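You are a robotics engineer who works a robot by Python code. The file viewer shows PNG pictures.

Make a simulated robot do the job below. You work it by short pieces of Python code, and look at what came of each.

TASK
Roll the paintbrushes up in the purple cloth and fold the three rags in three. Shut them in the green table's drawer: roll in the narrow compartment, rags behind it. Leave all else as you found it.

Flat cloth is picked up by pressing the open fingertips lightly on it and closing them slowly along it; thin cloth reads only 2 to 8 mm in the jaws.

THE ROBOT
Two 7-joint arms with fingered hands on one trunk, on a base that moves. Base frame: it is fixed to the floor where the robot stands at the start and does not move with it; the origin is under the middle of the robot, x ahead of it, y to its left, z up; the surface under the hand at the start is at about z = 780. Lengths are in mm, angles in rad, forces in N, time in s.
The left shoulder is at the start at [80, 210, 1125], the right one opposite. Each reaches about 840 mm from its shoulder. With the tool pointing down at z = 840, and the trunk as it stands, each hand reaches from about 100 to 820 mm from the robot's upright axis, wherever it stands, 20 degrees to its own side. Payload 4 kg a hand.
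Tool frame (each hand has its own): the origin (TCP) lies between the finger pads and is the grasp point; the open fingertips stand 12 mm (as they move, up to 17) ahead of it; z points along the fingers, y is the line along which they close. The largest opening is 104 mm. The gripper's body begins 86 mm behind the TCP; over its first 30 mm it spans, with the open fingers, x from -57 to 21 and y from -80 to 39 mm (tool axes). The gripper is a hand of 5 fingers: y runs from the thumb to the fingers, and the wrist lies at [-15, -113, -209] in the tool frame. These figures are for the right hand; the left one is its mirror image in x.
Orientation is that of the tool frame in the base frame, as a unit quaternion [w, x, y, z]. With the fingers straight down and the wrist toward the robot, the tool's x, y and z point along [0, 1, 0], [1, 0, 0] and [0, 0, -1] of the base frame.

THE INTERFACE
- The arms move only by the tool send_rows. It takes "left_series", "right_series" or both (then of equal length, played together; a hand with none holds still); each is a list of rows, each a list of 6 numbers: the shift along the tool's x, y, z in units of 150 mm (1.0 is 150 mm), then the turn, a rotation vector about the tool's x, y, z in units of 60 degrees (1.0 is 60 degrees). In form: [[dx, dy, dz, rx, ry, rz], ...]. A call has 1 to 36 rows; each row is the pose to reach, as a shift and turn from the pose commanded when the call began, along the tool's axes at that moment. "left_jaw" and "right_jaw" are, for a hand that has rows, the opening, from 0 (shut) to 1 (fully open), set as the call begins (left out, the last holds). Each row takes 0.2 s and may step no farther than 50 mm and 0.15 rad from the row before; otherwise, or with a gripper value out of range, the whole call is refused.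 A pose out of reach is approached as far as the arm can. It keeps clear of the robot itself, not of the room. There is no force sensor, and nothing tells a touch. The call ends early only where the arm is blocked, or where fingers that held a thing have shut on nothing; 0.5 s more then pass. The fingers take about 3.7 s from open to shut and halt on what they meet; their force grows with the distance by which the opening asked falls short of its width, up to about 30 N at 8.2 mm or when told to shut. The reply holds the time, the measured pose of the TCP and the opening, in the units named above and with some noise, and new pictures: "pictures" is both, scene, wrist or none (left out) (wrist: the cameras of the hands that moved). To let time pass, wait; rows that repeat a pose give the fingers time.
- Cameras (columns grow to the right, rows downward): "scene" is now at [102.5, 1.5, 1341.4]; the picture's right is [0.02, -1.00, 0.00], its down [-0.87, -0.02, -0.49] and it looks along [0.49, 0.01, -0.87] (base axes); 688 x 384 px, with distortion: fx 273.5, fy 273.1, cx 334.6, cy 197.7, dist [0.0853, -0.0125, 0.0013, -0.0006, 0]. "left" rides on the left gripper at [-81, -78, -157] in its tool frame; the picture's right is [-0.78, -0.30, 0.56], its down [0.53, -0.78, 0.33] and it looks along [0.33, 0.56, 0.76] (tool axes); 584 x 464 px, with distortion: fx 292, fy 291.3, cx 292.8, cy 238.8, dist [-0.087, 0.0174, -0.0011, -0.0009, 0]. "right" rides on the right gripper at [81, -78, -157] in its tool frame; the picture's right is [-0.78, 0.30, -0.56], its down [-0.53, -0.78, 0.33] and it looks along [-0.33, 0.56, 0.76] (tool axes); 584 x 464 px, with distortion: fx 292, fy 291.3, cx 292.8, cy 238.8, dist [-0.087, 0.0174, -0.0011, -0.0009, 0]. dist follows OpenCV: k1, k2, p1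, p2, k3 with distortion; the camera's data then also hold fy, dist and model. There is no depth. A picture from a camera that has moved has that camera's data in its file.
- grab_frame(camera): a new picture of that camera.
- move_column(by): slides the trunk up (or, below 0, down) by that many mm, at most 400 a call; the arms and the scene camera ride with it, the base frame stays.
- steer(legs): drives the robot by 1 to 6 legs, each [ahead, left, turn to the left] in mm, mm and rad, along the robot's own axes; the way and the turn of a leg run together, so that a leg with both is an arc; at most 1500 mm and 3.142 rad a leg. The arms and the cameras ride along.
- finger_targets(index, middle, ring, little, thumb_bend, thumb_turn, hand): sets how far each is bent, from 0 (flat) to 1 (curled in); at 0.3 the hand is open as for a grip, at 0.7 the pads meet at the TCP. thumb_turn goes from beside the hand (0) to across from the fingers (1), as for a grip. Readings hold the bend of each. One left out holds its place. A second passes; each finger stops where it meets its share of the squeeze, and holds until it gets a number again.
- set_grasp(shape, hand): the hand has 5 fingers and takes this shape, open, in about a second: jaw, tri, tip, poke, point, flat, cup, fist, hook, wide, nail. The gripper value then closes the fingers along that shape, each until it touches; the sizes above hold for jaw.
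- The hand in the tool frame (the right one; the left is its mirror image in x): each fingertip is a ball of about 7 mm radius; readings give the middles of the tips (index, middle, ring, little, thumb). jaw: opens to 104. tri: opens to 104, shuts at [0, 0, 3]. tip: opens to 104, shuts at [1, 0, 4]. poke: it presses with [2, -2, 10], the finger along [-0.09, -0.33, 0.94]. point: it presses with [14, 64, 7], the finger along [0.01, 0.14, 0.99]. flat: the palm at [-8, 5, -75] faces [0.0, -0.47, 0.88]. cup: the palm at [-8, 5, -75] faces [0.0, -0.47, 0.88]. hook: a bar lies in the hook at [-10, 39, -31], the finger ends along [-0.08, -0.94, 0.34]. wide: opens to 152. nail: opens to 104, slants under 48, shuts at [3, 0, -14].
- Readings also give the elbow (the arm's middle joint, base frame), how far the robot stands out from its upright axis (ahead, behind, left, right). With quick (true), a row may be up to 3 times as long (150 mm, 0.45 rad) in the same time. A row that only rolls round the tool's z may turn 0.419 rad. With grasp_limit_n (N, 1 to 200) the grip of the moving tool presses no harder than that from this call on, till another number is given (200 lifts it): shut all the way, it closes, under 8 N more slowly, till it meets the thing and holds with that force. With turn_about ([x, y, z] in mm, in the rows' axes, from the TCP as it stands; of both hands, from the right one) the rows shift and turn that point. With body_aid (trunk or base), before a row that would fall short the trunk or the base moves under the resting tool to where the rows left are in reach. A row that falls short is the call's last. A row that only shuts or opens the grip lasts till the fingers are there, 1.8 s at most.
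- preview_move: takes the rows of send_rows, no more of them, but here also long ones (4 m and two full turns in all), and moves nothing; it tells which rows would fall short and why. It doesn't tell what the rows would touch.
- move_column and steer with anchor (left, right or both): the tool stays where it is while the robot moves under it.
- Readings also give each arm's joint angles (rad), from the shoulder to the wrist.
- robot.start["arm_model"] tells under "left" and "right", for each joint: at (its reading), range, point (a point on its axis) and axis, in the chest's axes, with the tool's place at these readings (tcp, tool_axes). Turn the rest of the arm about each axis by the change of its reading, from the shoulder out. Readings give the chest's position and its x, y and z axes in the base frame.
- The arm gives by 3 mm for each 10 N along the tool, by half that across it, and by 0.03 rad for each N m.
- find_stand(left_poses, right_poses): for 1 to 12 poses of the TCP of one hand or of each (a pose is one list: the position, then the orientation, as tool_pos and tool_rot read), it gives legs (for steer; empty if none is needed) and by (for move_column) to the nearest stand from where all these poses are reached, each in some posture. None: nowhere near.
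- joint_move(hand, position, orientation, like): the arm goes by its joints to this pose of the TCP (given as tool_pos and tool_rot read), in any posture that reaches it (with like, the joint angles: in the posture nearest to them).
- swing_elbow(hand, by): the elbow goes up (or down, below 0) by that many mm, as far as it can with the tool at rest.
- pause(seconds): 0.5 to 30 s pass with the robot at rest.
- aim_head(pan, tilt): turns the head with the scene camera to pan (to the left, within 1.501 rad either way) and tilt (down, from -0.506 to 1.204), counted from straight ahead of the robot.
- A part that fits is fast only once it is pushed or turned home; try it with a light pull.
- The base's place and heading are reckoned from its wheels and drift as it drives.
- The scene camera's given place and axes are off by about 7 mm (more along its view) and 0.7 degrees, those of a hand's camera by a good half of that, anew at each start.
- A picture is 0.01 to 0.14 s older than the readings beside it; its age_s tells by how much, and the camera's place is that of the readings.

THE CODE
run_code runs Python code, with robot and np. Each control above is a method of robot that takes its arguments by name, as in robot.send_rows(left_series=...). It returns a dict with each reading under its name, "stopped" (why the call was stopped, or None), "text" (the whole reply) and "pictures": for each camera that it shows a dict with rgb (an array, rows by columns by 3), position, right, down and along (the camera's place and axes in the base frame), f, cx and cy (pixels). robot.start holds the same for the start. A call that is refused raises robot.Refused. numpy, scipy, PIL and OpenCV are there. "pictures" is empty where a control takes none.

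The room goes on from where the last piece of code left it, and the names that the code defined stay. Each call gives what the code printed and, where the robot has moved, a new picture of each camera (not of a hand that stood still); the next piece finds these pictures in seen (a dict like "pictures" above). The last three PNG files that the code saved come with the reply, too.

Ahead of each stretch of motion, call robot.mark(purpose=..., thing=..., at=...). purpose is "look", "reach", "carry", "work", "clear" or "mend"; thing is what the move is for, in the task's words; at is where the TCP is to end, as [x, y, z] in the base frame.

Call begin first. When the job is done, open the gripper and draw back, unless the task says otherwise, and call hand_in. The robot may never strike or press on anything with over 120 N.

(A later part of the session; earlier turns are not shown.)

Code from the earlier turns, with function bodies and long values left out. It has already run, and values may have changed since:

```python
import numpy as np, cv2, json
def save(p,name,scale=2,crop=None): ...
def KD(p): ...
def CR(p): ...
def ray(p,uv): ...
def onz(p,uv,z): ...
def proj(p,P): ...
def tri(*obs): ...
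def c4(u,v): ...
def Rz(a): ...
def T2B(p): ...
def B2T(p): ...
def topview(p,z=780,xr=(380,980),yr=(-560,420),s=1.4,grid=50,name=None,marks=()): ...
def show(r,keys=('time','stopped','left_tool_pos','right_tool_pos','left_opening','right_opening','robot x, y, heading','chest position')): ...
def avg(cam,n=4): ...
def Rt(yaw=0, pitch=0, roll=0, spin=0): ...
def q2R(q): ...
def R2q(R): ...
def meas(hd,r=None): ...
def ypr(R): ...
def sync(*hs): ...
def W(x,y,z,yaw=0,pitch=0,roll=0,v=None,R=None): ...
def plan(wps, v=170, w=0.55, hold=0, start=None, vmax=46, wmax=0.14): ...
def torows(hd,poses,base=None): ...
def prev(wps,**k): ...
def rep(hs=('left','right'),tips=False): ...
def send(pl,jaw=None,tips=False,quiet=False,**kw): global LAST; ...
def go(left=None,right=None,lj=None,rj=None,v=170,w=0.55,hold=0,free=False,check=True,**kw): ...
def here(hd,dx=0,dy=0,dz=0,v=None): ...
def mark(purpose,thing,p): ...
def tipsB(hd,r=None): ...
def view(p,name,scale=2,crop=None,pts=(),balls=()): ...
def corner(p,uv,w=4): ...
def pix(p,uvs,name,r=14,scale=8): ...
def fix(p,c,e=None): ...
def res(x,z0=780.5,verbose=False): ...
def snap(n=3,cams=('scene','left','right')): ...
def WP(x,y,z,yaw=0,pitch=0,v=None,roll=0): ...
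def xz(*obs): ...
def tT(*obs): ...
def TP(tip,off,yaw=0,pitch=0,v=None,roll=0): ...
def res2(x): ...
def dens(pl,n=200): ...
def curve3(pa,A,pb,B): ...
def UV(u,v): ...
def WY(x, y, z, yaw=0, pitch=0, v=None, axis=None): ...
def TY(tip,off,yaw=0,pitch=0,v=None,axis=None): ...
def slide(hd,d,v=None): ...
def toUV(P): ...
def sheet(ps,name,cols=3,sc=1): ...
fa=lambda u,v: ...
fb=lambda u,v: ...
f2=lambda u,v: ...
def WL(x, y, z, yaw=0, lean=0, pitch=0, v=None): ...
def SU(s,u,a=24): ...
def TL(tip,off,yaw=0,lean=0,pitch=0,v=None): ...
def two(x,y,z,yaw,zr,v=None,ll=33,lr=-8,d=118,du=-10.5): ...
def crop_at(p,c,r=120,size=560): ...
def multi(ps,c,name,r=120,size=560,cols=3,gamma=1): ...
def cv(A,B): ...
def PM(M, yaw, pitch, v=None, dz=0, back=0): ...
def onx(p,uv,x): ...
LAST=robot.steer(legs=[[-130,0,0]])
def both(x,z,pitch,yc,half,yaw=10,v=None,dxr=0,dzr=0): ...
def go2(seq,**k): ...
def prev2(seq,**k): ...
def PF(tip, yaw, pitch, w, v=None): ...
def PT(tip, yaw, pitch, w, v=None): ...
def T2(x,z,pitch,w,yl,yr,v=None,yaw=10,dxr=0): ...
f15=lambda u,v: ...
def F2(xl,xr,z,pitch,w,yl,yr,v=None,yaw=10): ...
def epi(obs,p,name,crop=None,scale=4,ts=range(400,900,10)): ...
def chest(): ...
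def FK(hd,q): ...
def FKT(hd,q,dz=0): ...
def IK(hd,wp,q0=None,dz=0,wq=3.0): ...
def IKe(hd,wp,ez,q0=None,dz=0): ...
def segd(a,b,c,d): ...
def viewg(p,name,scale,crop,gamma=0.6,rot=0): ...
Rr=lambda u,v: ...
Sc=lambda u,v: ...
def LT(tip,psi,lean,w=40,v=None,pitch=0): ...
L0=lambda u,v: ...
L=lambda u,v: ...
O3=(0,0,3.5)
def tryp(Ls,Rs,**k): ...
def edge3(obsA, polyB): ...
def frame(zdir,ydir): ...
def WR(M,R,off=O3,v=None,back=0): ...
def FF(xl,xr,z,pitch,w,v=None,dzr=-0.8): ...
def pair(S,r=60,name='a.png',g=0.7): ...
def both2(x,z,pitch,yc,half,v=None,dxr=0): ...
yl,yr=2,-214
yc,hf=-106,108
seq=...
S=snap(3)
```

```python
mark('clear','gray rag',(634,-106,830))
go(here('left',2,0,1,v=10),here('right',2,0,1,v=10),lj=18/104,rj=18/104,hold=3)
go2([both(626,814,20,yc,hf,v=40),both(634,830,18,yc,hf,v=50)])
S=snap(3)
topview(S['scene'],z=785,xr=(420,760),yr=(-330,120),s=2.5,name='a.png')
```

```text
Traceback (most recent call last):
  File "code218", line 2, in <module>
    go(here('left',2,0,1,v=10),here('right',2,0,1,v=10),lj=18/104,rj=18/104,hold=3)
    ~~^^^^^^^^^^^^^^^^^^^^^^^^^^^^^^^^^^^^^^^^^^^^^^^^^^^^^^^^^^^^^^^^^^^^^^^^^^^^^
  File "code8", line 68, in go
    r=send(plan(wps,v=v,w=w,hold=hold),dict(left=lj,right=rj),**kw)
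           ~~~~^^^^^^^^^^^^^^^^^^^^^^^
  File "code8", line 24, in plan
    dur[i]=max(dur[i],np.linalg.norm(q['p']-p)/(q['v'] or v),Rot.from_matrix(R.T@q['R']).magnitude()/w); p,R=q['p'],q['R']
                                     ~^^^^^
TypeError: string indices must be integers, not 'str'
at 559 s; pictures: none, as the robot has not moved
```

```python
import linecache
mark('clear','gray rag',(634,-106,830))
go([here('left',2,0,1,v=10)],[here('right',2,0,1,v=10)],lj=18,rj=18,hold=3)
go2([both(626,814,20,yc,hf,v=40),both(634,830,18,yc,hf,v=50)])
S=snap(3)
topview(S['scene'],z=785,xr=(420,760),yr=(-330,120),s=2.5,name='a.png')
def src(f):
    L=linecache.getlines(f.__code__.co_filename); i=f.__code__.co_firstlineno-1
    out=[L[i]]
    for l in L[i+1:]:
        if l.startswith((' ','\t')): out.append(l)
        else: break
    print(''.join(out).rstrip())
for n in 'snap view viewg multi pair crop_at topview tT edge3 onz onx proj ray WY WL TL frame WR PM PF PT both T2 F2 FF go2 prev2 tryp IK FKT'.split():
    src(globals()[n])
```

```text
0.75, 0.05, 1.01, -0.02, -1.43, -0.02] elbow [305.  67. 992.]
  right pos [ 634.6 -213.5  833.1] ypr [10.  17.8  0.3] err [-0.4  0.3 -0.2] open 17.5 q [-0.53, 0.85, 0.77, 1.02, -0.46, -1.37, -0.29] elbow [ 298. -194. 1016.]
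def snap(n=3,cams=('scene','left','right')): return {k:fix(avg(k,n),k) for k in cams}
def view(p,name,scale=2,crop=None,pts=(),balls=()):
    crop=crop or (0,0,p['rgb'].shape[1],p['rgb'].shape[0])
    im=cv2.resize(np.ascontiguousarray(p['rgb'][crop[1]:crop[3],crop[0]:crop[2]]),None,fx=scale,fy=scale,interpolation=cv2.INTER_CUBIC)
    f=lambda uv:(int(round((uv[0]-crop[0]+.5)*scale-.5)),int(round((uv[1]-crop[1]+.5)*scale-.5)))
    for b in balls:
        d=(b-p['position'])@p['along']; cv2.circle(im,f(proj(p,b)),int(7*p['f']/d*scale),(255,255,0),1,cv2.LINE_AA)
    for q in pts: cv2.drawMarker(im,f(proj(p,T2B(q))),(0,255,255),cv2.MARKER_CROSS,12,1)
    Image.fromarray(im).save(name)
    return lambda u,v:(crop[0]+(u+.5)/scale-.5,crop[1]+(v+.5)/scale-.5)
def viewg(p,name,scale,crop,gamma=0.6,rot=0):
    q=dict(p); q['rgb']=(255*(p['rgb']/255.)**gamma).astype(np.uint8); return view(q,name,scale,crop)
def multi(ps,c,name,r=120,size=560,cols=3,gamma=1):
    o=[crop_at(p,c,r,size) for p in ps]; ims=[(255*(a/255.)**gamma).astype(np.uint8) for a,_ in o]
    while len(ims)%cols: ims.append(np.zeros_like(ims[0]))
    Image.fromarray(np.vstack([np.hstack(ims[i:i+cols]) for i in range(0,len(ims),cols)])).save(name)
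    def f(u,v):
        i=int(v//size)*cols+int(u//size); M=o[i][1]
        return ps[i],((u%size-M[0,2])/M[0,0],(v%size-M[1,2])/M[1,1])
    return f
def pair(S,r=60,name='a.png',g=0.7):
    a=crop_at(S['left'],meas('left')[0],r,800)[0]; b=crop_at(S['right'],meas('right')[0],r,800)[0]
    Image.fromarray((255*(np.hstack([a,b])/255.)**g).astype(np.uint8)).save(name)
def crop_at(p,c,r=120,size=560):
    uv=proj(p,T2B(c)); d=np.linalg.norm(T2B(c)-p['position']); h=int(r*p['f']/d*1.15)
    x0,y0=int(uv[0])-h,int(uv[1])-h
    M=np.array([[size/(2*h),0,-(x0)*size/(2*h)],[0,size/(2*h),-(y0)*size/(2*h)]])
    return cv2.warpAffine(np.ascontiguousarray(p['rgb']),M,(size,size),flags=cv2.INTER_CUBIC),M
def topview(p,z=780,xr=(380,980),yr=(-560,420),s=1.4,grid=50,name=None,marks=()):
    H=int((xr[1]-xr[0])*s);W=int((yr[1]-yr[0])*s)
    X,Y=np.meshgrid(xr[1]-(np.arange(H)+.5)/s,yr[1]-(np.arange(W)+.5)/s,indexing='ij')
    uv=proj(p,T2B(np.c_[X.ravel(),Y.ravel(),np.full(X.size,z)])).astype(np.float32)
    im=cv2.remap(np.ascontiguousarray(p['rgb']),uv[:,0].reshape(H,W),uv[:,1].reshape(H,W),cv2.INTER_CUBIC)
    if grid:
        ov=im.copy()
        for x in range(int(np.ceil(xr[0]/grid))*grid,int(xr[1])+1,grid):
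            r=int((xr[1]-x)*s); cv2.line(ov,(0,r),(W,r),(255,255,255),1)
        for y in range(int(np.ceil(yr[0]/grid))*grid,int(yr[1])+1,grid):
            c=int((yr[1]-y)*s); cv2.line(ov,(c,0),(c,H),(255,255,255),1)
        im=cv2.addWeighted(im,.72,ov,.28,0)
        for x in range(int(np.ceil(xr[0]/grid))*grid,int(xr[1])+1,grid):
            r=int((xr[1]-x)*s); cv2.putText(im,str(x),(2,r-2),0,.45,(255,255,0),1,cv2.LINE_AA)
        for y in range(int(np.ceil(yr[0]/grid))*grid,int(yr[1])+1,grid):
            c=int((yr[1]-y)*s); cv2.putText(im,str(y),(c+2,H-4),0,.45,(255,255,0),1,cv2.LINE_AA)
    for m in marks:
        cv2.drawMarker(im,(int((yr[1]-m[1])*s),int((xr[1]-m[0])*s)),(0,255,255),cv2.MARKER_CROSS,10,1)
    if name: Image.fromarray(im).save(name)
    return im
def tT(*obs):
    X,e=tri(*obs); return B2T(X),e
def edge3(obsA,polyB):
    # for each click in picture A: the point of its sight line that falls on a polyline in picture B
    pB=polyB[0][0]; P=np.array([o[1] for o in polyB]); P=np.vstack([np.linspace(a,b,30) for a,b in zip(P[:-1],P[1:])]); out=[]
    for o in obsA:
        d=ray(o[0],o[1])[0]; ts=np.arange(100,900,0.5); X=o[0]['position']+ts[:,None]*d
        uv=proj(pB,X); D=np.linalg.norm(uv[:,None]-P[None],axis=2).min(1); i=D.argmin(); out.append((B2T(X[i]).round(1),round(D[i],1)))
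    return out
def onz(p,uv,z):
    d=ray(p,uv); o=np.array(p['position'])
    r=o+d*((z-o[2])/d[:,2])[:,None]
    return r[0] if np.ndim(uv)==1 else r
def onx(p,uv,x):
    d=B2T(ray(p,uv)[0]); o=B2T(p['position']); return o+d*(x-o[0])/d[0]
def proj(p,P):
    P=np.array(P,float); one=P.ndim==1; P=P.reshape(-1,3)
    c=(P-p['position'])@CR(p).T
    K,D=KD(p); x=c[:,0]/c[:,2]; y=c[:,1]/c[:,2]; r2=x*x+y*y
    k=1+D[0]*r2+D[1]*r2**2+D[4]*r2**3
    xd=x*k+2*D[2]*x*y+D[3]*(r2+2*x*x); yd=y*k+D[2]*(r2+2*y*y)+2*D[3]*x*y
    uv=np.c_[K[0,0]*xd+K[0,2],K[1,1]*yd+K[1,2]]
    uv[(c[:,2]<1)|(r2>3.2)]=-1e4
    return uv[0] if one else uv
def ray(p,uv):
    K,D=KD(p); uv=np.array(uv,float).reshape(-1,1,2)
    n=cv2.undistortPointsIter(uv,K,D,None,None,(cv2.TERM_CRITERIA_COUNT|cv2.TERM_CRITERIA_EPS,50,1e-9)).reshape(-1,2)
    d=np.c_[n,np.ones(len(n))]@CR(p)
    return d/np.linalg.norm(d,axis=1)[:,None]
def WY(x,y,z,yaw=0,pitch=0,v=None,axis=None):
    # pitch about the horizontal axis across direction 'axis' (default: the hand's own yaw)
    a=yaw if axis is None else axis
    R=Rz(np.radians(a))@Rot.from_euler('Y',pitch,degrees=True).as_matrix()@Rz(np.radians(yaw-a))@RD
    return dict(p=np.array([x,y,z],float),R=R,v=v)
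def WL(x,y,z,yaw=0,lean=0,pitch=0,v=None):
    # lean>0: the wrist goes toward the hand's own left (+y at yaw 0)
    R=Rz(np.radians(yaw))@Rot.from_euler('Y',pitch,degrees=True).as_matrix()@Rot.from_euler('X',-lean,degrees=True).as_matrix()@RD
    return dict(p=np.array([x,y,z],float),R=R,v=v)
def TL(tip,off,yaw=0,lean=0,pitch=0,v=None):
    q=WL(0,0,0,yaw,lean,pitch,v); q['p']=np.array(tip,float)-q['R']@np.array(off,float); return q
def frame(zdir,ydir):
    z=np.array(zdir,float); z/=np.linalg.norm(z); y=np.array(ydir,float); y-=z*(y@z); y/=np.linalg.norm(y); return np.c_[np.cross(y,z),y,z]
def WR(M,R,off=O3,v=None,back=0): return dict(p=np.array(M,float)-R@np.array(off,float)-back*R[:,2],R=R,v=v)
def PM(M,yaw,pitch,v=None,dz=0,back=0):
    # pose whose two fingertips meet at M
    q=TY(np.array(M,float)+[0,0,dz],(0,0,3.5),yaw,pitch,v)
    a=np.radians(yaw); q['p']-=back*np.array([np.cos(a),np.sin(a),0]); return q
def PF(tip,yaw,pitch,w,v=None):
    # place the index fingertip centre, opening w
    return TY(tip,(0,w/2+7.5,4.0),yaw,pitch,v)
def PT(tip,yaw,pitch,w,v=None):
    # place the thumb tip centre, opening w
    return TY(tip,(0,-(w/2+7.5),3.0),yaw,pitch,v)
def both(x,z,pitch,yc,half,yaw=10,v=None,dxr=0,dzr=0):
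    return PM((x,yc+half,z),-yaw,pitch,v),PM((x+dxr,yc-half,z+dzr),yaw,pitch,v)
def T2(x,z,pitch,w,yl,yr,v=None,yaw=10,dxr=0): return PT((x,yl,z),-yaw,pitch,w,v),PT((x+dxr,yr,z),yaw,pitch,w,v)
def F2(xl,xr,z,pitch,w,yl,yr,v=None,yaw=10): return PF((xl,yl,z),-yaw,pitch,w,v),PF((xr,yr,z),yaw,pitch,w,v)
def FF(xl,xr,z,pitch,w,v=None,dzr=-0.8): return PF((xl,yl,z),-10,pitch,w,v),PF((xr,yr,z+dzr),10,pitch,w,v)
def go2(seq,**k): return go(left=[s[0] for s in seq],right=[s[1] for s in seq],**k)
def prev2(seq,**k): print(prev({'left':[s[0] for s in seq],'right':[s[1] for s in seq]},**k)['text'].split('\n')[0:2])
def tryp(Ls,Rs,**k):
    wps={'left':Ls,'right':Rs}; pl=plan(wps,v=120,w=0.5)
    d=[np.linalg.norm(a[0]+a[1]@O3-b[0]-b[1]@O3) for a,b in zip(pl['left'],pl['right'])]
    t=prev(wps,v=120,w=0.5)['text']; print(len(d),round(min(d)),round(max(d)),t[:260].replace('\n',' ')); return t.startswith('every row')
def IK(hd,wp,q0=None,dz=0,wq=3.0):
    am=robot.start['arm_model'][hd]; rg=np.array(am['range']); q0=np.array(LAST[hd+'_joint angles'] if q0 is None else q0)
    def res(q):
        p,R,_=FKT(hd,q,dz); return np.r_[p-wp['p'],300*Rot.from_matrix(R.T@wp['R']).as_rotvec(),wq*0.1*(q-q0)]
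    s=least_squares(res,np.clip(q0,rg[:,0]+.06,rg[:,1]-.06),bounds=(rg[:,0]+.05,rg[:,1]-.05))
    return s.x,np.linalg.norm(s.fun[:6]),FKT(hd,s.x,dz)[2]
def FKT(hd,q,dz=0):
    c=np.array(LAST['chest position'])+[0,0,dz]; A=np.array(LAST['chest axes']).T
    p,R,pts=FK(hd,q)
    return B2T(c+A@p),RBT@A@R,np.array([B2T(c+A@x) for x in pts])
at 562 s; pictures: scene, right, left, a.png
```

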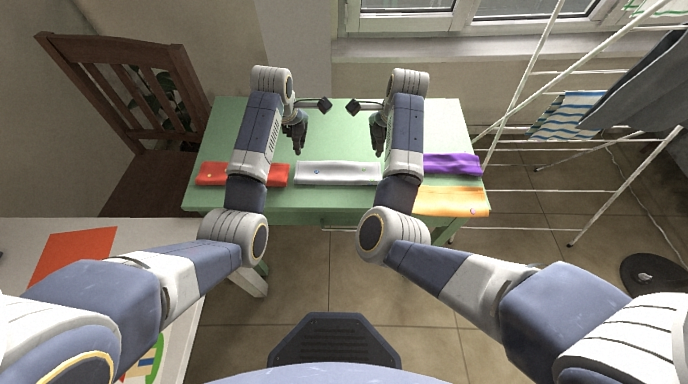

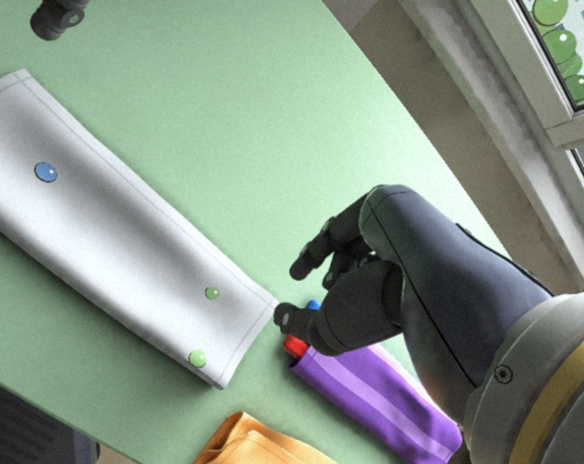

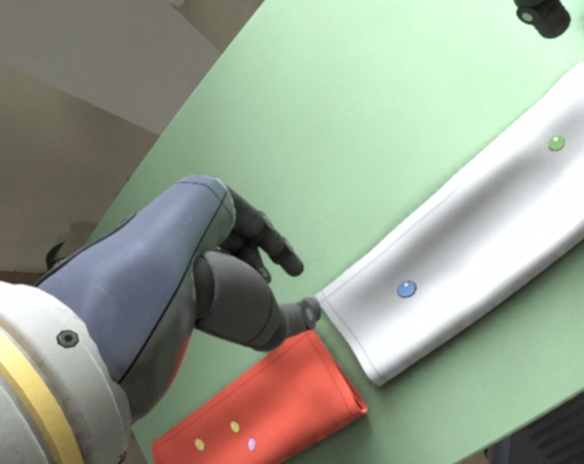

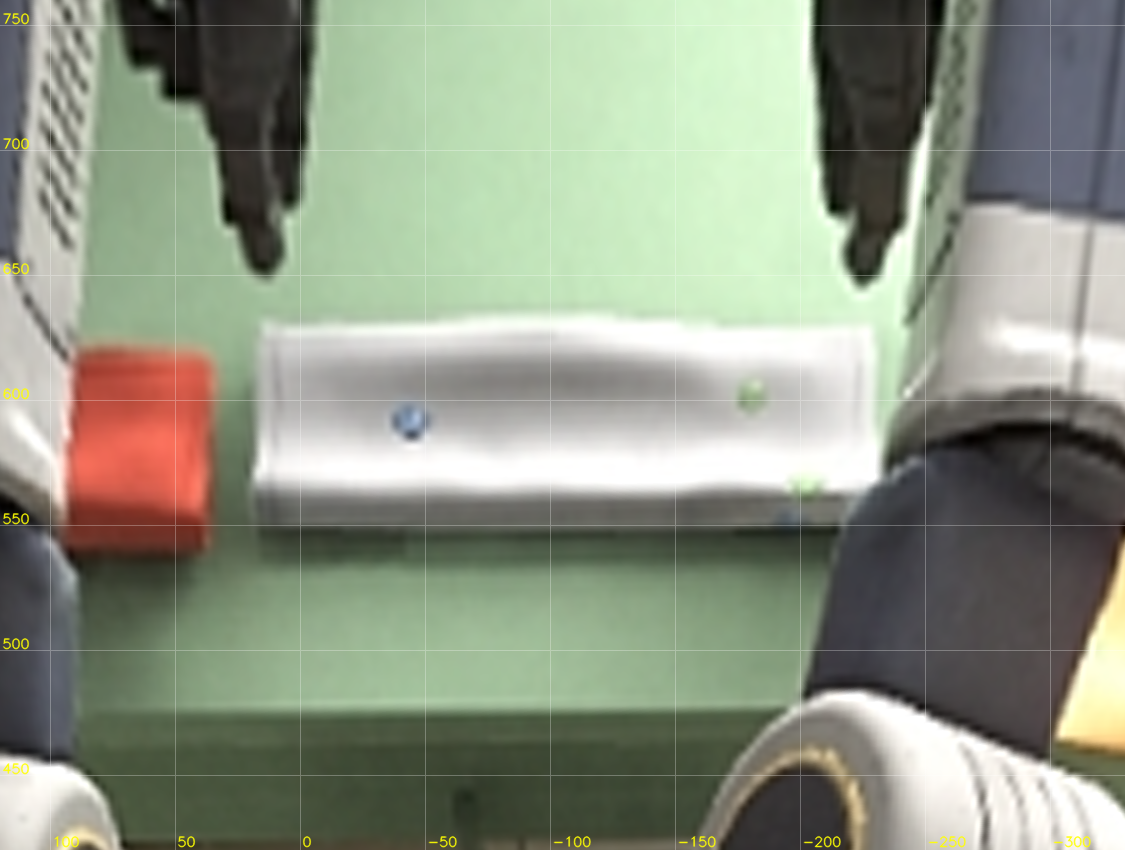

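```python
print(LAST['text'])
print(S['scene']['position'],B2T(S['scene']['position']))
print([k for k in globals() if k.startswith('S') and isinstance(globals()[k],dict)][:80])
```

```text
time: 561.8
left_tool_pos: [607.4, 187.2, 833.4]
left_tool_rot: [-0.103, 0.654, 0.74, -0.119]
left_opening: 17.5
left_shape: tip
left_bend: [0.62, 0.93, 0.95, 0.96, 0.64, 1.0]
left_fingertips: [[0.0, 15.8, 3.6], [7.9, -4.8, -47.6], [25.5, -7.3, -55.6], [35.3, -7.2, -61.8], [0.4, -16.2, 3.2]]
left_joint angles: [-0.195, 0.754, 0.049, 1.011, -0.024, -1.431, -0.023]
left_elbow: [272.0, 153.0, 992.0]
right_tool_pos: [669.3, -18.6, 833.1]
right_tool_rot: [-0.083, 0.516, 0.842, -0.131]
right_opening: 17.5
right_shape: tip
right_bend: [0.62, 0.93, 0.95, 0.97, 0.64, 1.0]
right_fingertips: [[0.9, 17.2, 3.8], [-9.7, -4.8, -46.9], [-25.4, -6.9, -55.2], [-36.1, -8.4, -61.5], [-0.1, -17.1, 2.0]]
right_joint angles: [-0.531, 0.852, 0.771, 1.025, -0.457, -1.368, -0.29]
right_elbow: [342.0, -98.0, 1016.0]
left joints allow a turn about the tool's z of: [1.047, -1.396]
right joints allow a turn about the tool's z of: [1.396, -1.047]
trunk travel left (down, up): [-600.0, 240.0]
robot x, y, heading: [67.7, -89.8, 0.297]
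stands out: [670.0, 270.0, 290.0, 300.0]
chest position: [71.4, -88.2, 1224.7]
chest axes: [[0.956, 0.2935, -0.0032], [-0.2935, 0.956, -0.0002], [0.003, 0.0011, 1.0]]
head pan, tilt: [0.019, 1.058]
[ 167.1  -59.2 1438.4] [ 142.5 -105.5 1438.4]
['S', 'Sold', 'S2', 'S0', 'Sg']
at 562 s; pictures: none, as the robot has not moved
```

```python
am=robot.start['arm_model']['right']; print(np.round(am['range'],2).tolist())
def HB(bar,pitch,yaw=0,off=(0,0,-10),v=None): return TL(bar,off,yaw,0,pitch,v)
for dx,dy,dz in [(0,0,0),(80,0,0),(130,0,0),(180,0,0),(130,0,60),(180,0,60)]:
    d=np.array([dx,dy,dz])
    for p1 in (-50,-30):
        seq=[W(560+dx*0,-214,900,5,-10),HB(np.array([400,-125,790])+d,-50),HB(np.array([448,-105,705])+d,-50),HB(np.array([320,-105,705])+d,(-50+p1)/2),HB(np.array([190,-105,705])+d,p1)]
        t=prev({'right':seq})['text']
        print((dx,dy,dz),p1,t[:330].replace('\n',' '))
```

```text
[[-1.87, 1.87], [-1.15, 2.16], [-2.57, 2.57], [0.03, 2.57], [-2.86, 2.86], [-2.01, 2.01], [-3.0, 3.0]]
(0, 0, 0) -50 right hand would fall short: row 21, 22 (row 21: the arm would meet the robot's body; short by 18.0 mm and 0.0 rad; no clear posture reaches the last pose from here; it does with the base -71.0 mm ahead and 71.0 to the left; it does with the tool turned by [-0.157, 0.506, 0.0] rad about the base axes; with body_aid the robot loo
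(0, 0, 0) -30 right hand would fall short: row 22 (row 22: the arm would meet the robot's body; short by 29.0 mm and 0.035 rad; no clear posture reaches the last pose from here; it does with the base -71.0 mm ahead and 71.0 to the left; it does with the tool turned by [-0.07, 0.244, 0.0] rad about the base axes; with body_aid the robot looks 
(80, 0, 0) -50 every row is in reach right fingertips at the last pose, as now bent (base frame): [[309.0, -14.0, 709.0], [262.0, -39.0, 726.0], [259.0, -57.0, 729.0], [256.0, -69.0, 732.0], [288.0, -22.0, 684.0]]
(80, 0, 0) -30 every row is in reach right fingertips at the last pose, as now bent (base frame): [[309.0, -14.0, 702.0], [270.0, -36.0, 735.0], [269.0, -54.0, 741.0], [268.0, -65.0, 746.0], [281.0, -24.0, 685.0]]
(130, 0, 0) -50 every row is in reach right fingertips at the last pose, as now bent (base frame): [[357.0, 1.0, 709.0], [310.0, -24.0, 726.0], [307.0, -42.0, 729.0], [304.0, -54.0, 732.0], [336.0, -7.0, 684.0]]
(130, 0, 0) -30 every row is in reach right fingertips at the last pose, as now bent (base frame): [[357.0, 1.0, 702.0], [318.0, -22.0, 735.0], [317.0, -39.0, 741.0], [316.0, -51.0, 746.0], [329.0, -9.0, 685.0]]
(180, 0, 0) -50 every row is in reach right fingertips at the last pose, as now bent (base frame): [[405.0, 15.0, 709.0], [357.0, -10.0, 726.0], [354.0, -27.0, 729.0], [352.0, -40.0, 732.0], [383.0, 8.0, 684.0]]
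(180, 0, 0) -30 every row is in reach right fingertips at the last pose, as now bent (base frame): [[405.0, 15.0, 702.0], [366.0, -7.0, 735.0], [364.0, -24.0, 741.0], [363.0, -36.0, 746.0], [377.0, 6.0, 685.0]]
(130, 0, 60) -50 every row is in reach right fingertips at the last pose, as now bent (base frame): [[357.0, 0.0, 769.0], [310.0, -25.0, 786.0], [307.0, -42.0, 789.0], [304.0, -54.0, 792.0], [336.0, -7.0, 744.0]]
(130, 0, 60) -30 every row is in reach right fingertips at the last pose, as now bent (base frame): [[357.0, 1.0, 762.0], [318.0, -22.0, 795.0], [317.0, -39.0, 801.0], [316.0, -51.0, 806.0], [329.0, -9.0, 745.0]]
(180, 0, 60) -50 every row is in reach right fingertips at the last pose, as now bent (base frame): [[405.0, 15.0, 769.0], [357.0, -10.0, 786.0], [354.0, -27.0, 789.0], [352.0, -40.0, 792.0], [383.0, 8.0, 744.0]]
(180, 0, 60) -30 every row is in reach right fingertips at the last pose, as now bent (base frame): [[405.0, 15.0, 762.0], [366.0, -7.0, 795.0], [364.0, -25.0, 801.0], [363.0, -36.0, 806.0], [377.0, 5.0, 746.0]]
at 562 s; pictures: scene
```

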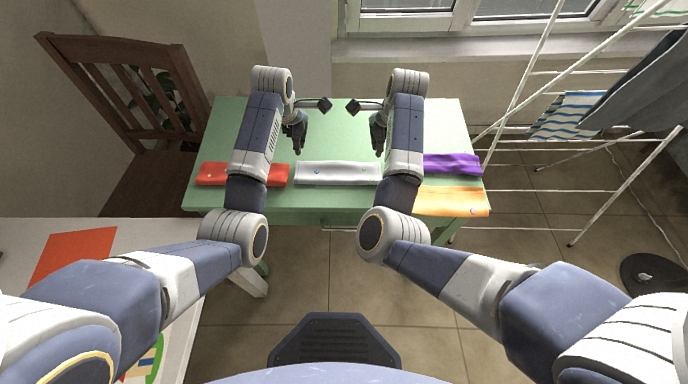

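```python
for z in (720,):
  for x in (200,150,120,90,60,30):
    seq=[W(500,-214,900,5,0),W(300,-150,800,30,0),WL(x,-106,z,80,0,-10)]
    t=prev({'right':seq})['text']
    print(z,x,t[:170].replace('\n',' '))
for dx,dy,dz in [(70,0,0),(70,30,0),(70,0,60),(70,30,60),(90,30,60)]:
    d=np.array([dx,dy,dz])
    seq=[TL(np.array([630,-150,880])+d,O3,0,15,0),TL(np.array([630,-259,789])+d,O3,0,15,0),TL(np.array([630,-259,880])+d,O3,0,30,0),TL(np.array([300,0,860])+d,O3,0,30,0),TL(np.array([290,0,685])+d,O3,0,24,0)]
    q,e,_=IK('left',seq[1]); 
    t=prev({'left':seq[3:]})['text']
    print(d,np.round(q,2),round(e,1),t[:200].replace('\n',' '))
```

```text
720 200 every row is in reach right fingertips at the last pose, as now bent (base frame): [[219.0, -26.0, 719.0], [232.0, -54.0, 766.0], [249.0, -56.0, 773.0], [260.0, -57.0, 78
720 150 every row is in reach right fingertips at the last pose, as now bent (base frame): [[171.0, -40.0, 719.0], [185.0, -68.0, 766.0], [201.0, -71.0, 773.0], [212.0, -72.0, 78
720 120 every row is in reach right fingertips at the last pose, as now bent (base frame): [[142.0, -49.0, 719.0], [156.0, -77.0, 766.0], [172.0, -80.0, 773.0], [184.0, -80.0, 78
720 90 every row is in reach right fingertips at the last pose, as now bent (base frame): [[114.0, -58.0, 719.0], [127.0, -86.0, 765.0], [144.0, -88.0, 773.0], [155.0, -89.0, 78
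720 60 every row is in reach right fingertips at the last pose, as now bent (base frame): [[85.0, -67.0, 719.0], [99.0, -95.0, 765.0], [115.0, -97.0, 773.0], [126.0, -98.0, 780.
720 30 every row is in reach right fingertips at the last pose, as now bent (base frame): [[56.0, -75.0, 719.0], [70.0, -104.0, 765.0], [86.0, -106.0, 773.0], [97.0, -107.0, 780
[70  0  0] [-0.6  1.1 -0.1  0.1 -0.2 -0.6  0.8] 1.2 every row is in reach left fingertips at the last pose, as now bent (base frame): [[360.0, 110.0, 684.0], [332.0, 131.0, 728.0], [324.0, 148.0, 728.0], [319.0, 160.0, 730.0], [328.0, 101.0, 685.0]]
[70 30  0] [-0.5  1.   0.   0.3 -0.2 -0.7  0.7] 0.0 every row is in reach left fingertips at the last pose, as now bent (base frame): [[351.0, 138.0, 684.0], [323.0, 160.0, 728.0], [315.0, 176.0, 728.0], [310.0, 189.0, 730.0], [319.0, 129.0, 685.0]]
[70  0 60] [-0.6  1.1  0.   0.4 -0.2 -0.8  0.7] 0.0 every row is in reach left fingertips at the last pose, as now bent (base frame): [[359.0, 110.0, 744.0], [332.0, 131.0, 788.0], [324.0, 148.0, 788.0], [319.0, 160.0, 790.0], [328.0, 100.0, 745.0]]
[70 30 60] [-0.5  1.   0.   0.6 -0.2 -0.9  0.7] 0.0 every row is in reach left fingertips at the last pose, as now bent (base frame): [[351.0, 138.0, 744.0], [323.0, 160.0, 788.0], [315.0, 176.0, 788.0], [310.0, 188.0, 790.0], [319.0, 129.0, 745.0]]
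[90 30 60] [-0.5  1.1  0.   0.4 -0.2 -0.8  0.7] 0.0 every row is in reach left fingertips at the last pose, as now bent (base frame): [[370.0, 144.0, 744.0], [342.0, 166.0, 788.0], [334.0, 182.0, 788.0], [329.0, 194.0, 790.0], [338.0, 135.0, 745.0]]
at 562 s; pictures: scene
```

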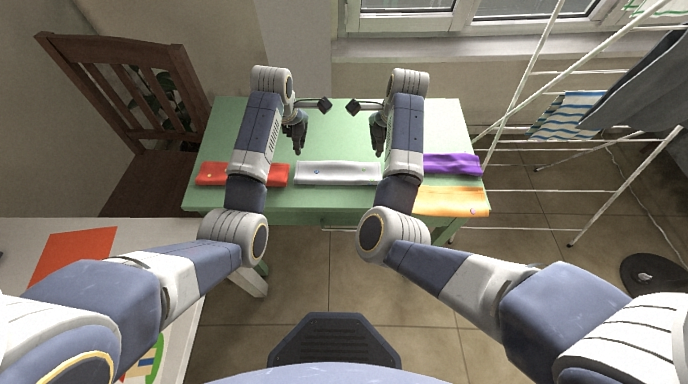

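```python
for d in ([75,15,60],[75,0,60],[75,15,40],[85,15,60]):
    d=np.array(d)
    for pt in (-50,-45):
        seq=[W(560,-214,900,5,-10),HB(np.array([400,-125,790])+d,pt),HB(np.array([448,-105,705])+d,pt),HB(np.array([320,-105,705])+d,pt),HB(np.array([178,-105,705])+d,pt)]
        t=prev({'right':seq})['text']
        print(d,pt,t[:130].replace('\n',' '))
    print(np.round(IK('left',TL(np.array([630,-259,789])+d,O3,0,15,0))[0],2))
print(robot.steer.__doc__)
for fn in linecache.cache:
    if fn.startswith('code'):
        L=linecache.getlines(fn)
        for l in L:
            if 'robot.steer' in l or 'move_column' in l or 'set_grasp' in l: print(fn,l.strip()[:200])
src(fix); src(avg)
```

```text
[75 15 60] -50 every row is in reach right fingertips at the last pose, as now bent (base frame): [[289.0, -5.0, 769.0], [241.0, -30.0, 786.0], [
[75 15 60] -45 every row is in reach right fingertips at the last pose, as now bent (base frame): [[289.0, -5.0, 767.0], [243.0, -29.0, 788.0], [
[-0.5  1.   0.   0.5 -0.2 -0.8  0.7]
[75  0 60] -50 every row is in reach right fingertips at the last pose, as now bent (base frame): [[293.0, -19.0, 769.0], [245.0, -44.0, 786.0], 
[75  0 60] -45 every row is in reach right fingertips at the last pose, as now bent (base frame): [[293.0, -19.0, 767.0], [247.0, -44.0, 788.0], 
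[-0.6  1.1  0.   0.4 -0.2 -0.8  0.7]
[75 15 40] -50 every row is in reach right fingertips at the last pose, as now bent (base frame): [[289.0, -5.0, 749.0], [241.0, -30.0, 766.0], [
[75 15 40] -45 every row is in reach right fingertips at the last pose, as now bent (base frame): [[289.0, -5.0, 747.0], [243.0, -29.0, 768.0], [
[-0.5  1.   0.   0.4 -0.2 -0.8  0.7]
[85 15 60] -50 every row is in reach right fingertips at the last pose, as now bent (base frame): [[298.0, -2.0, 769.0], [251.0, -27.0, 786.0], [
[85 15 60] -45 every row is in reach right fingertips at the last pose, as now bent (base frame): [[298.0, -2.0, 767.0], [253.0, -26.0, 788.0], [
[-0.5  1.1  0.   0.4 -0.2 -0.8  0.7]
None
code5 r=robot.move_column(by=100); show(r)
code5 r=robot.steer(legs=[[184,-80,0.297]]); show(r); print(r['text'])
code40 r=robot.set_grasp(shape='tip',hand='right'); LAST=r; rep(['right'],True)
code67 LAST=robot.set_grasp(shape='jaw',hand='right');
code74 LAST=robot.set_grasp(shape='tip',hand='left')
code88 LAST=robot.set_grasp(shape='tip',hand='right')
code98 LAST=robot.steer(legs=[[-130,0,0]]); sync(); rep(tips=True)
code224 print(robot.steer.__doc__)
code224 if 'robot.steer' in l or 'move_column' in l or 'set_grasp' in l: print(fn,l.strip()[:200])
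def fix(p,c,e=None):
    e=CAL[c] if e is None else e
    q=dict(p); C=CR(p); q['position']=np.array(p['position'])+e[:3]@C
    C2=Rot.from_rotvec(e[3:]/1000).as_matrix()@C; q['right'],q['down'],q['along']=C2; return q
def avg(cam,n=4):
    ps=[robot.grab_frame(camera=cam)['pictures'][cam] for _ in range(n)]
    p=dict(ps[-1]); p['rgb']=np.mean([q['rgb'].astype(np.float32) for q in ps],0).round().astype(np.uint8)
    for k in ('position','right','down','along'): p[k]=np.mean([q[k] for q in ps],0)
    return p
at 562 s; pictures: scene
```

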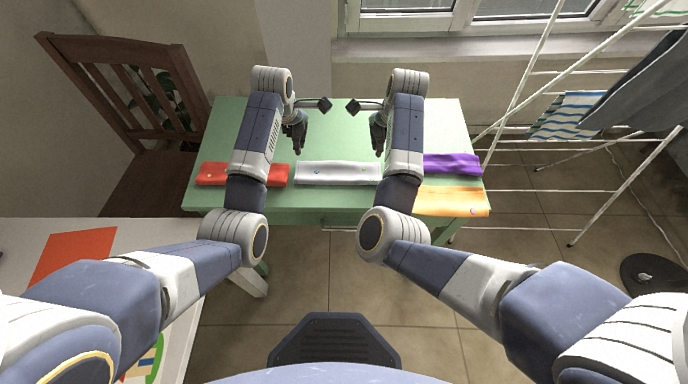

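```python
Sb=snap(3,('scene',))['scene']
Ls=[WL(630,15,880,-6,4,10),WL(605,45,935,0,10,0)]
Rs=[W(615,-205,880,7,3),W(540,-150,905,2,-25)]
print(prev({'left':Ls,'right':Rs})['text'][:120])
mark('reach','drawer handle',(400,-112,765))
go(Ls,Rs,v=130)
LAST=robot.steer(legs=[[-75,-15,0]]); sync(); print(LAST['stopped'],LAST['robot x, y, heading'])
LAST=robot.move_column(by=-60); sync(); rep()
LAST=robot.set_grasp(shape='jaw',hand='right'); sync('right')
Rs=[HB((420,-130,805),-40),HB((402,-108,752),-50)]
print(prev({'right':Rs})['text'][:120])
go(right=Rs,rj=36,v=70,hold=3,tips=True)
S=snap(3); S1=S
view(S['scene'],'a.png'); viewg(S['right'],'b.png',2,None,0.7)
```

```text
every row is in reach
left fingertips at the last pose, as now bent (base frame): [[581.0, 223.0, 931.0], [556.0, 234.0,
t=564.2 
  left pos [604.6  44.6 935. ] ypr [ -0.2  -0.1 -10.1] err [-0.4 -0.4 -0. ] open 17.5 q [-0.14, 0.53, 0.16, 1.64, 0.08, -1.51, 0.05] elbow [251.  82. 955.]
  right pos [ 539.3 -150.1  905.6] ypr [  2.  -25.    0.2] err [-0.7 -0.1  0.6] open 17.5 q [-1.33, 0.07, 0.81, 1.88, -0.56, -0.96, 0.55] elbow [ 107. -305.  924.]
None [0.0, -125.8, 0.297]
t=567.1 
  left pos [529.   29.6 875.7] ypr [ -0.2  -0.1 -10.1] err [0. 0. 0.] open 17.5 q [-0.14, 0.53, 0.16, 1.64, 0.08, -1.52, 0.06] elbow [176.  69. 895.]
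  right pos [ 463.9 -164.2  846.2] ypr [  2.  -25.    0.2] err [0. 0. 0.] open 17.5 q [-1.32, 0.07, 0.8, 1.88, -0.57, -0.96, 0.55] elbow [  31. -318.  864.]
every row is in reach
right fingertips at the last pose, as now bent (base frame): [[458.0, 33.0, 784.0], [466.0, 18.0, 
t=571.3 
  right pos [ 409.  -107.5  745.7] ypr [ -0.4 -49.8   0.4] err [-0.7  0.5  0.1] open 35.7 q [-1.56, -0.1, 0.48, 1.35, -1.63, -1.07, 1.9] elbow [  33. -377.  868.]
    tips [[6.5, 24.2, 4.3], [-11.4, 25.0, 3.0], [-28.8, 26.0, 0.0], [-43.1, 28.1, -11.5], [-0.1, -26.2, 3.6]] bend [0.57, 0.56, 0.56, 0.56, 0.57, 1.0]
at 571 s; pictures: scene, right, left, a.png, b.png
```

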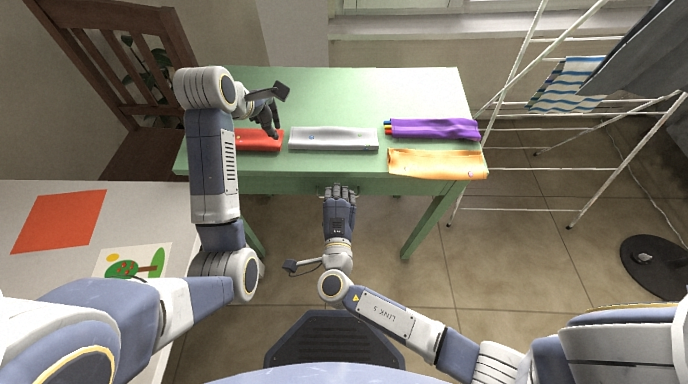

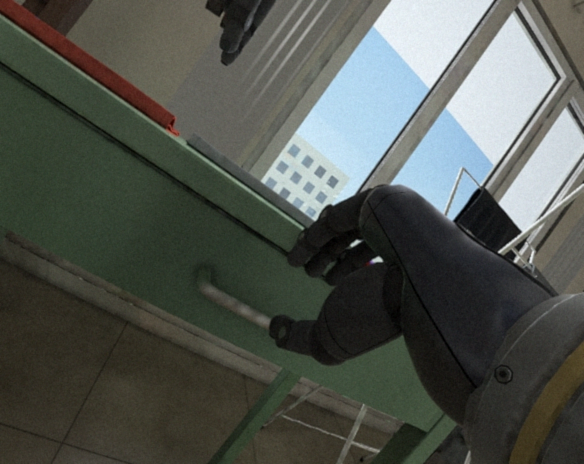

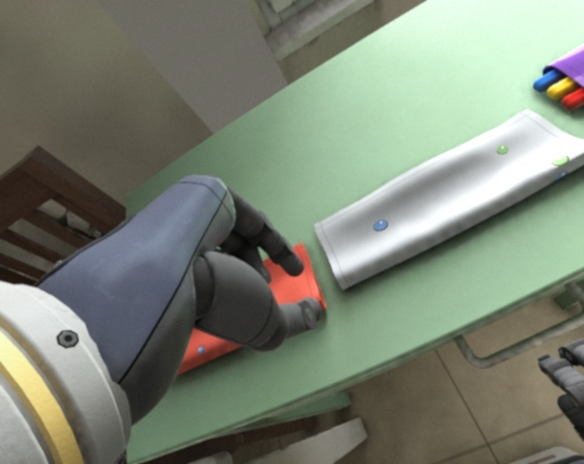

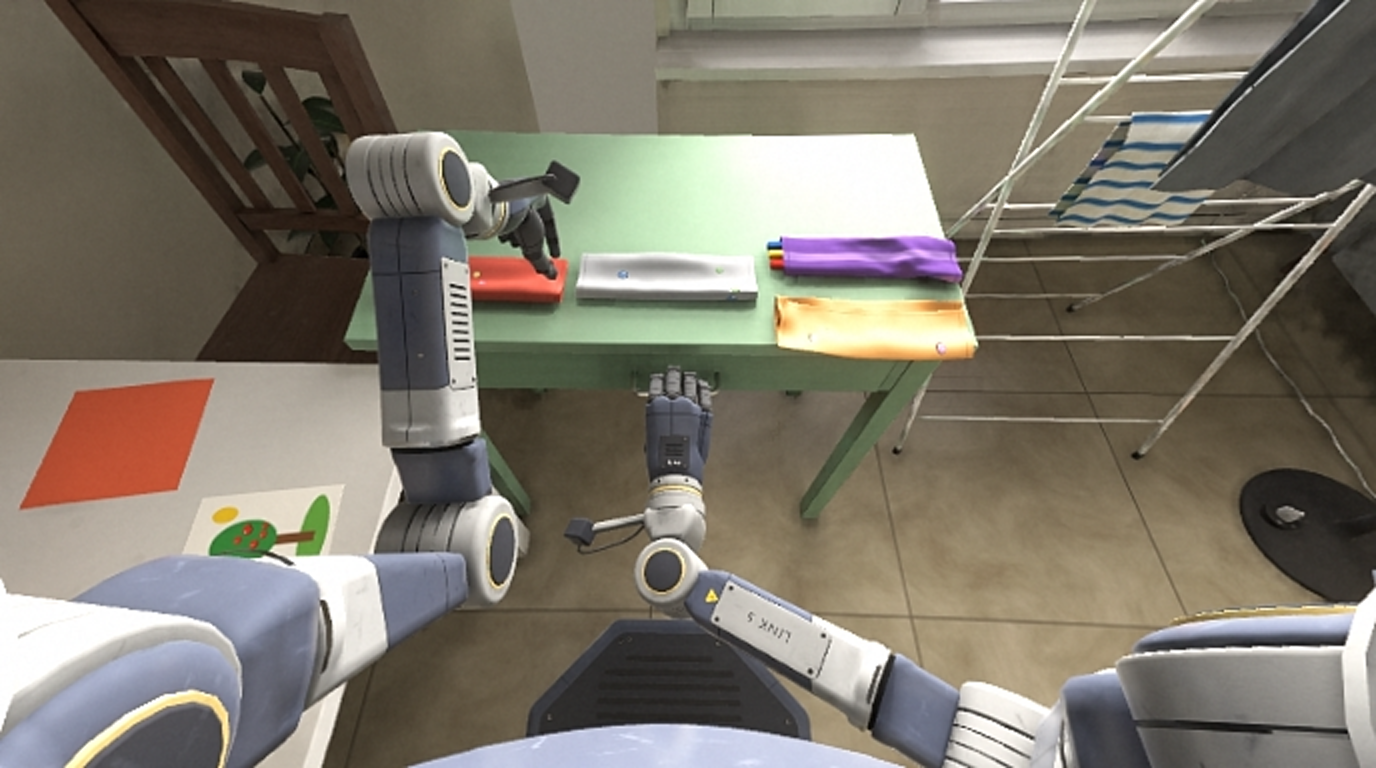

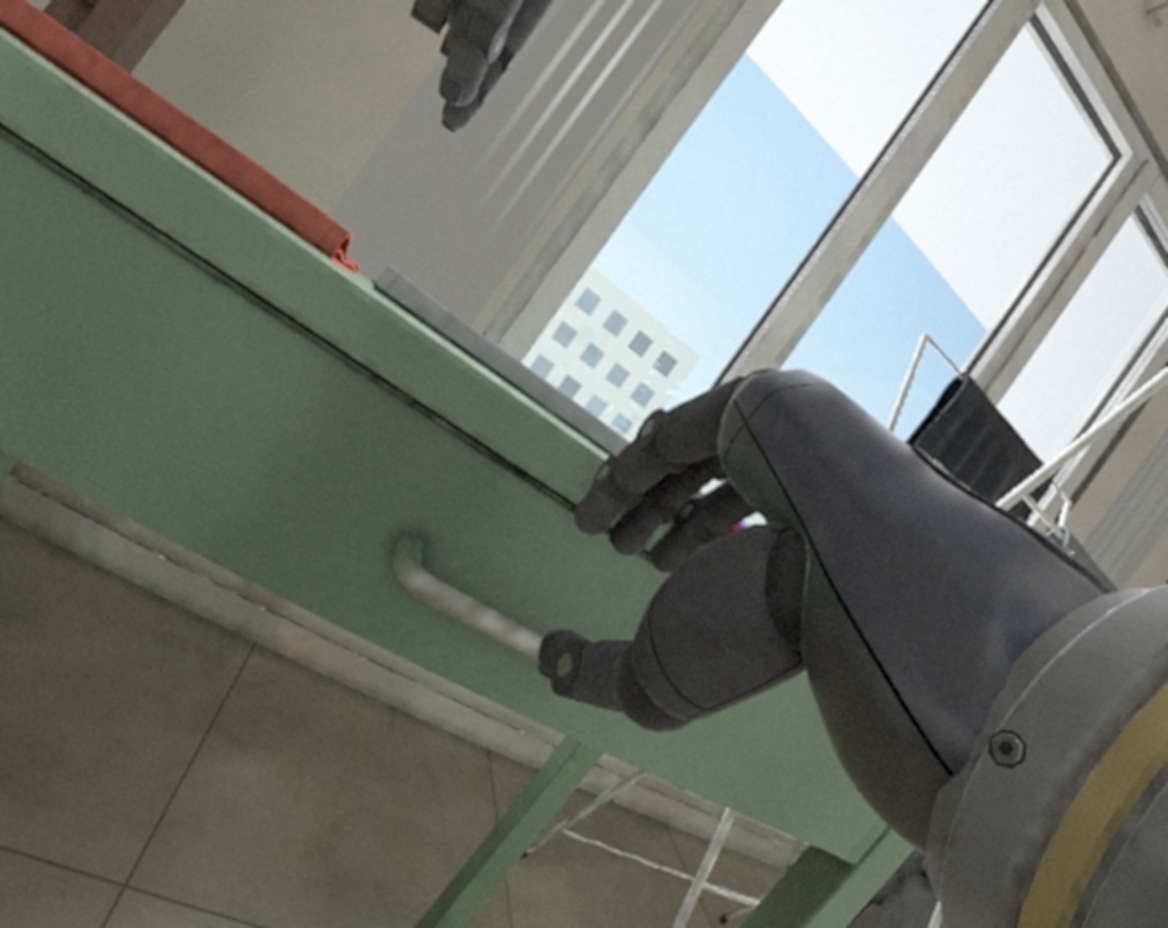

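```python
S=snap(8); S1=S
f=multi([S['scene'],S['left'],S['right']],(455,-100,705),'a.png',r=100,size=620,gamma=0.55)
g=viewg(S['scene'],'b.png',4,(160,150,500,270),0.55)
h=viewg(S['left'],'c.png',3,(100,300,584,464),0.5)
```

```text
at 571 s; pictures: a.png, b.png, c.png
```

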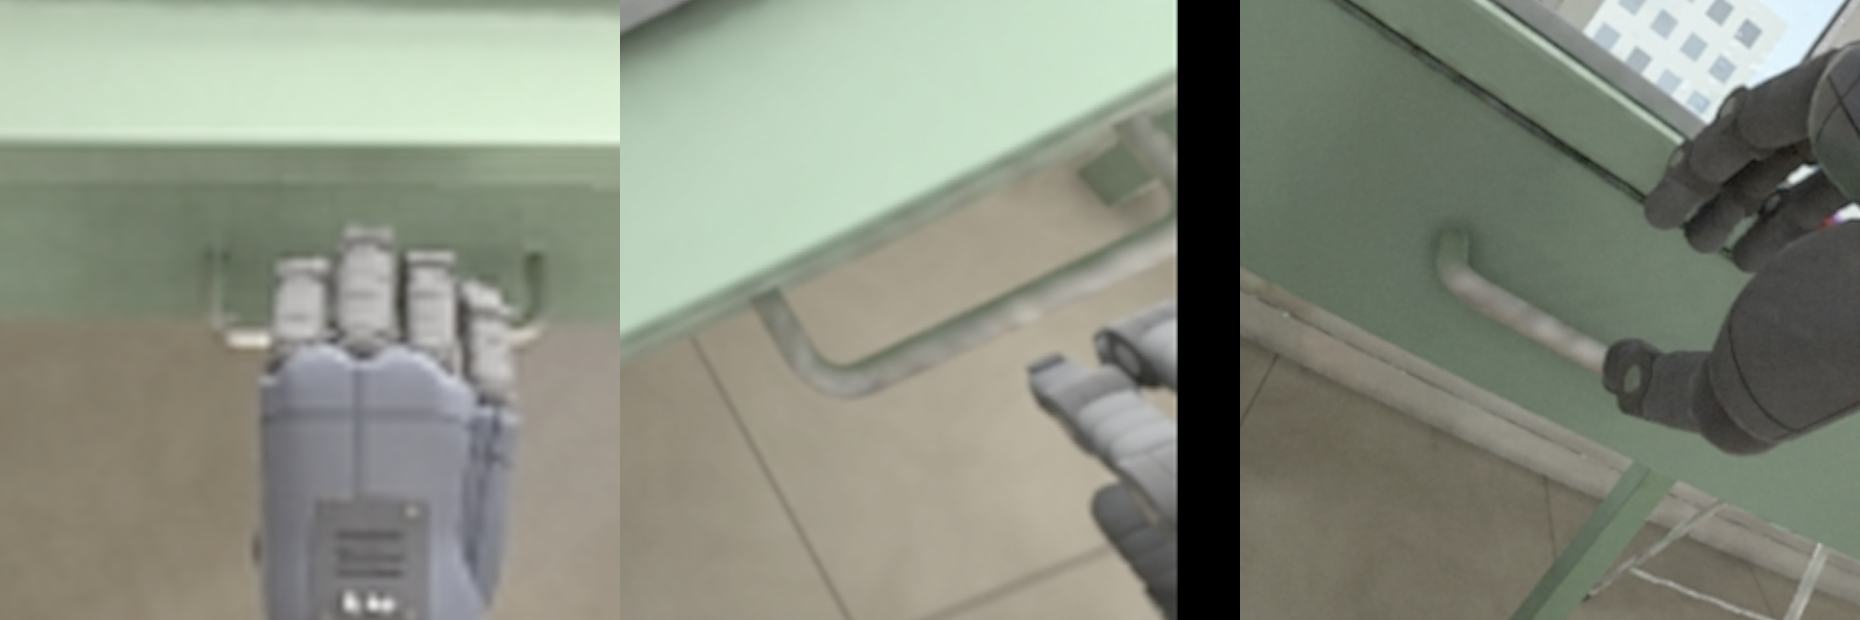

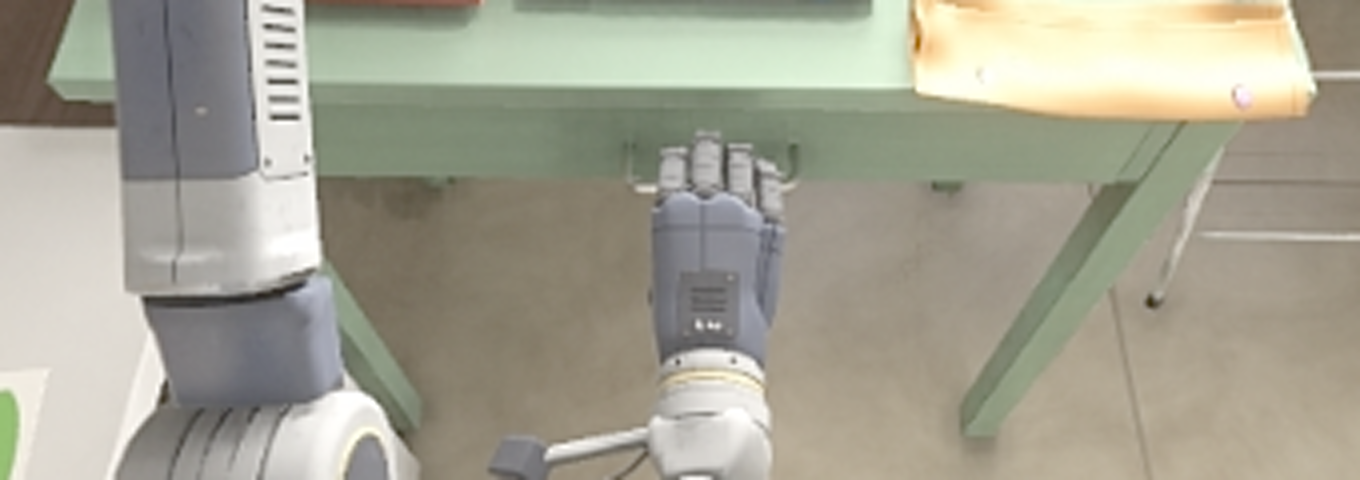

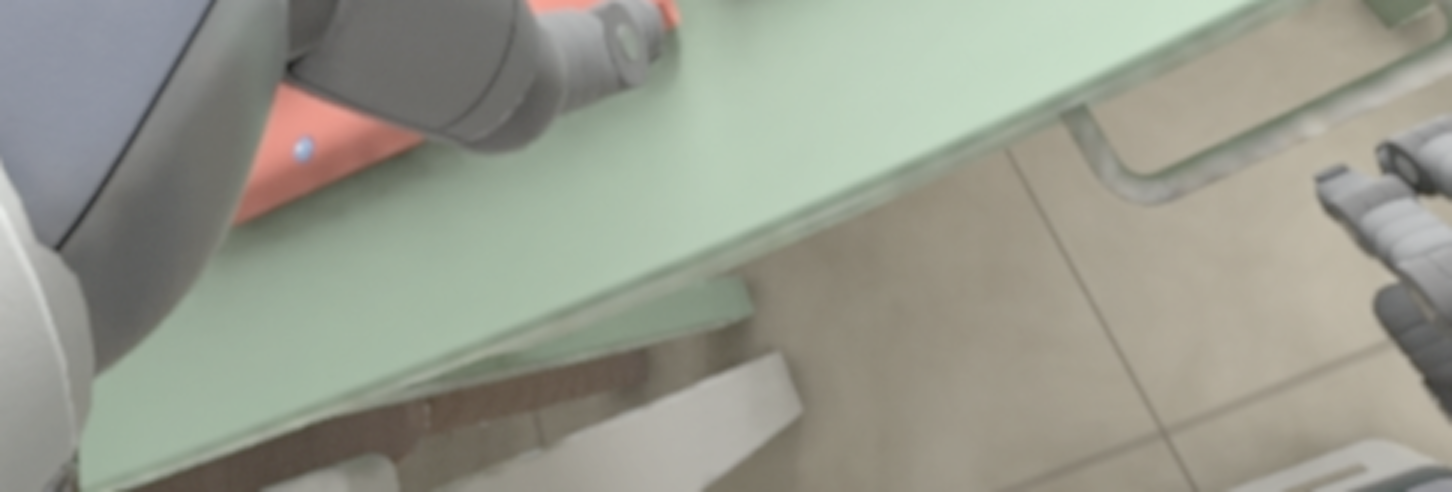

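```python
print('left root',tT(f(218,256),f(765,296),f(1453,238)))
print('left root L/R',tT(f(765,296),f(1453,238)))
print('corner',tT(f(224,335),f(828,380),f(1457,276)))
print('right root',tT(f(535,258),f(1133,124)))
# bar: left-camera clicks against the right-camera polyline
print(edge3([f(870,376),f(920,355),f(980,327)],[f(1470,288),f(1535,325),f(1598,361)]))
for uv in [(870,376),(980,327),(1100,272),(1160,243)]:
    p,u=f(*uv); print(B2T(onz(p,u,705)))
# drawer seams / bottom edge in the scene picture on x=478
for uv in [(1153,124),(1112,180),(1186,124),(1138,180),(800,178),(400,176),(800,110)]:
    print(uv,onx(S['scene'],g(*uv),479))
print('table edge',[B2T(onz(S['scene'],g(*uv),780)).round(1) for uv in [(50,80),(400,84),(800,88),(1316,94)]])
print('white', [B2T(onz(Sb,uv,768)).round() for uv in [(222,219)]])
topview(S['scene'],z=785,xr=(380,760),yr=(-560,340),s=1.7,name='a.png')
topview(Sb,z=785,xr=(380,760),yr=(-560,340),s=1.7,name='b.png')
```

```text
left root (array([478.7, -61.3, 702.8]), [1.2, 0.5, 1.2])
left root L/R (array([478.3, -60.6, 703. ]), [0.6, 0.6])
corner (array([448.7, -64.8, 701.1]), [2.5, 1.2, 1.7])
right root (array([ 478.1, -180. ,  705.4]), [0.8, 0.8])
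[(array([446.3, -75.6, 701.8]), np.float64(0.5)), (array([446. , -91. , 701.7]), np.float64(0.6)), (array([ 446.2, -109.8,  701.1]), np.float64(0.4))]
[446.3 -75.  705. ]
[ 446.3 -108.8  705. ]
[ 446.3 -145.1  705. ]
[ 446.6 -163.1  705. ]
(1153, 124) [ 479.  -422.   740.7]
(1112, 180) [ 479.  -419.8  663.6]
(1186, 124) [ 479.  -443.6  741.1]
(1138, 180) [ 479.  -438.4  664.2]
(800, 178) [ 479.  -188.8  659.7]
(400, 176) [479.  114.7 653.7]
(800, 110) [ 479.  -181.4  752.8]
table edge [array([474.4, 305.8, 780. ]), array([476.6,  84.1, 780. ]), array([ 478.4, -179.2,  780. ]), array([ 477.8, -509.1,  780. ])]
white [array([445., 198., 768.])]
at 571 s; pictures: a.png, b.png
```

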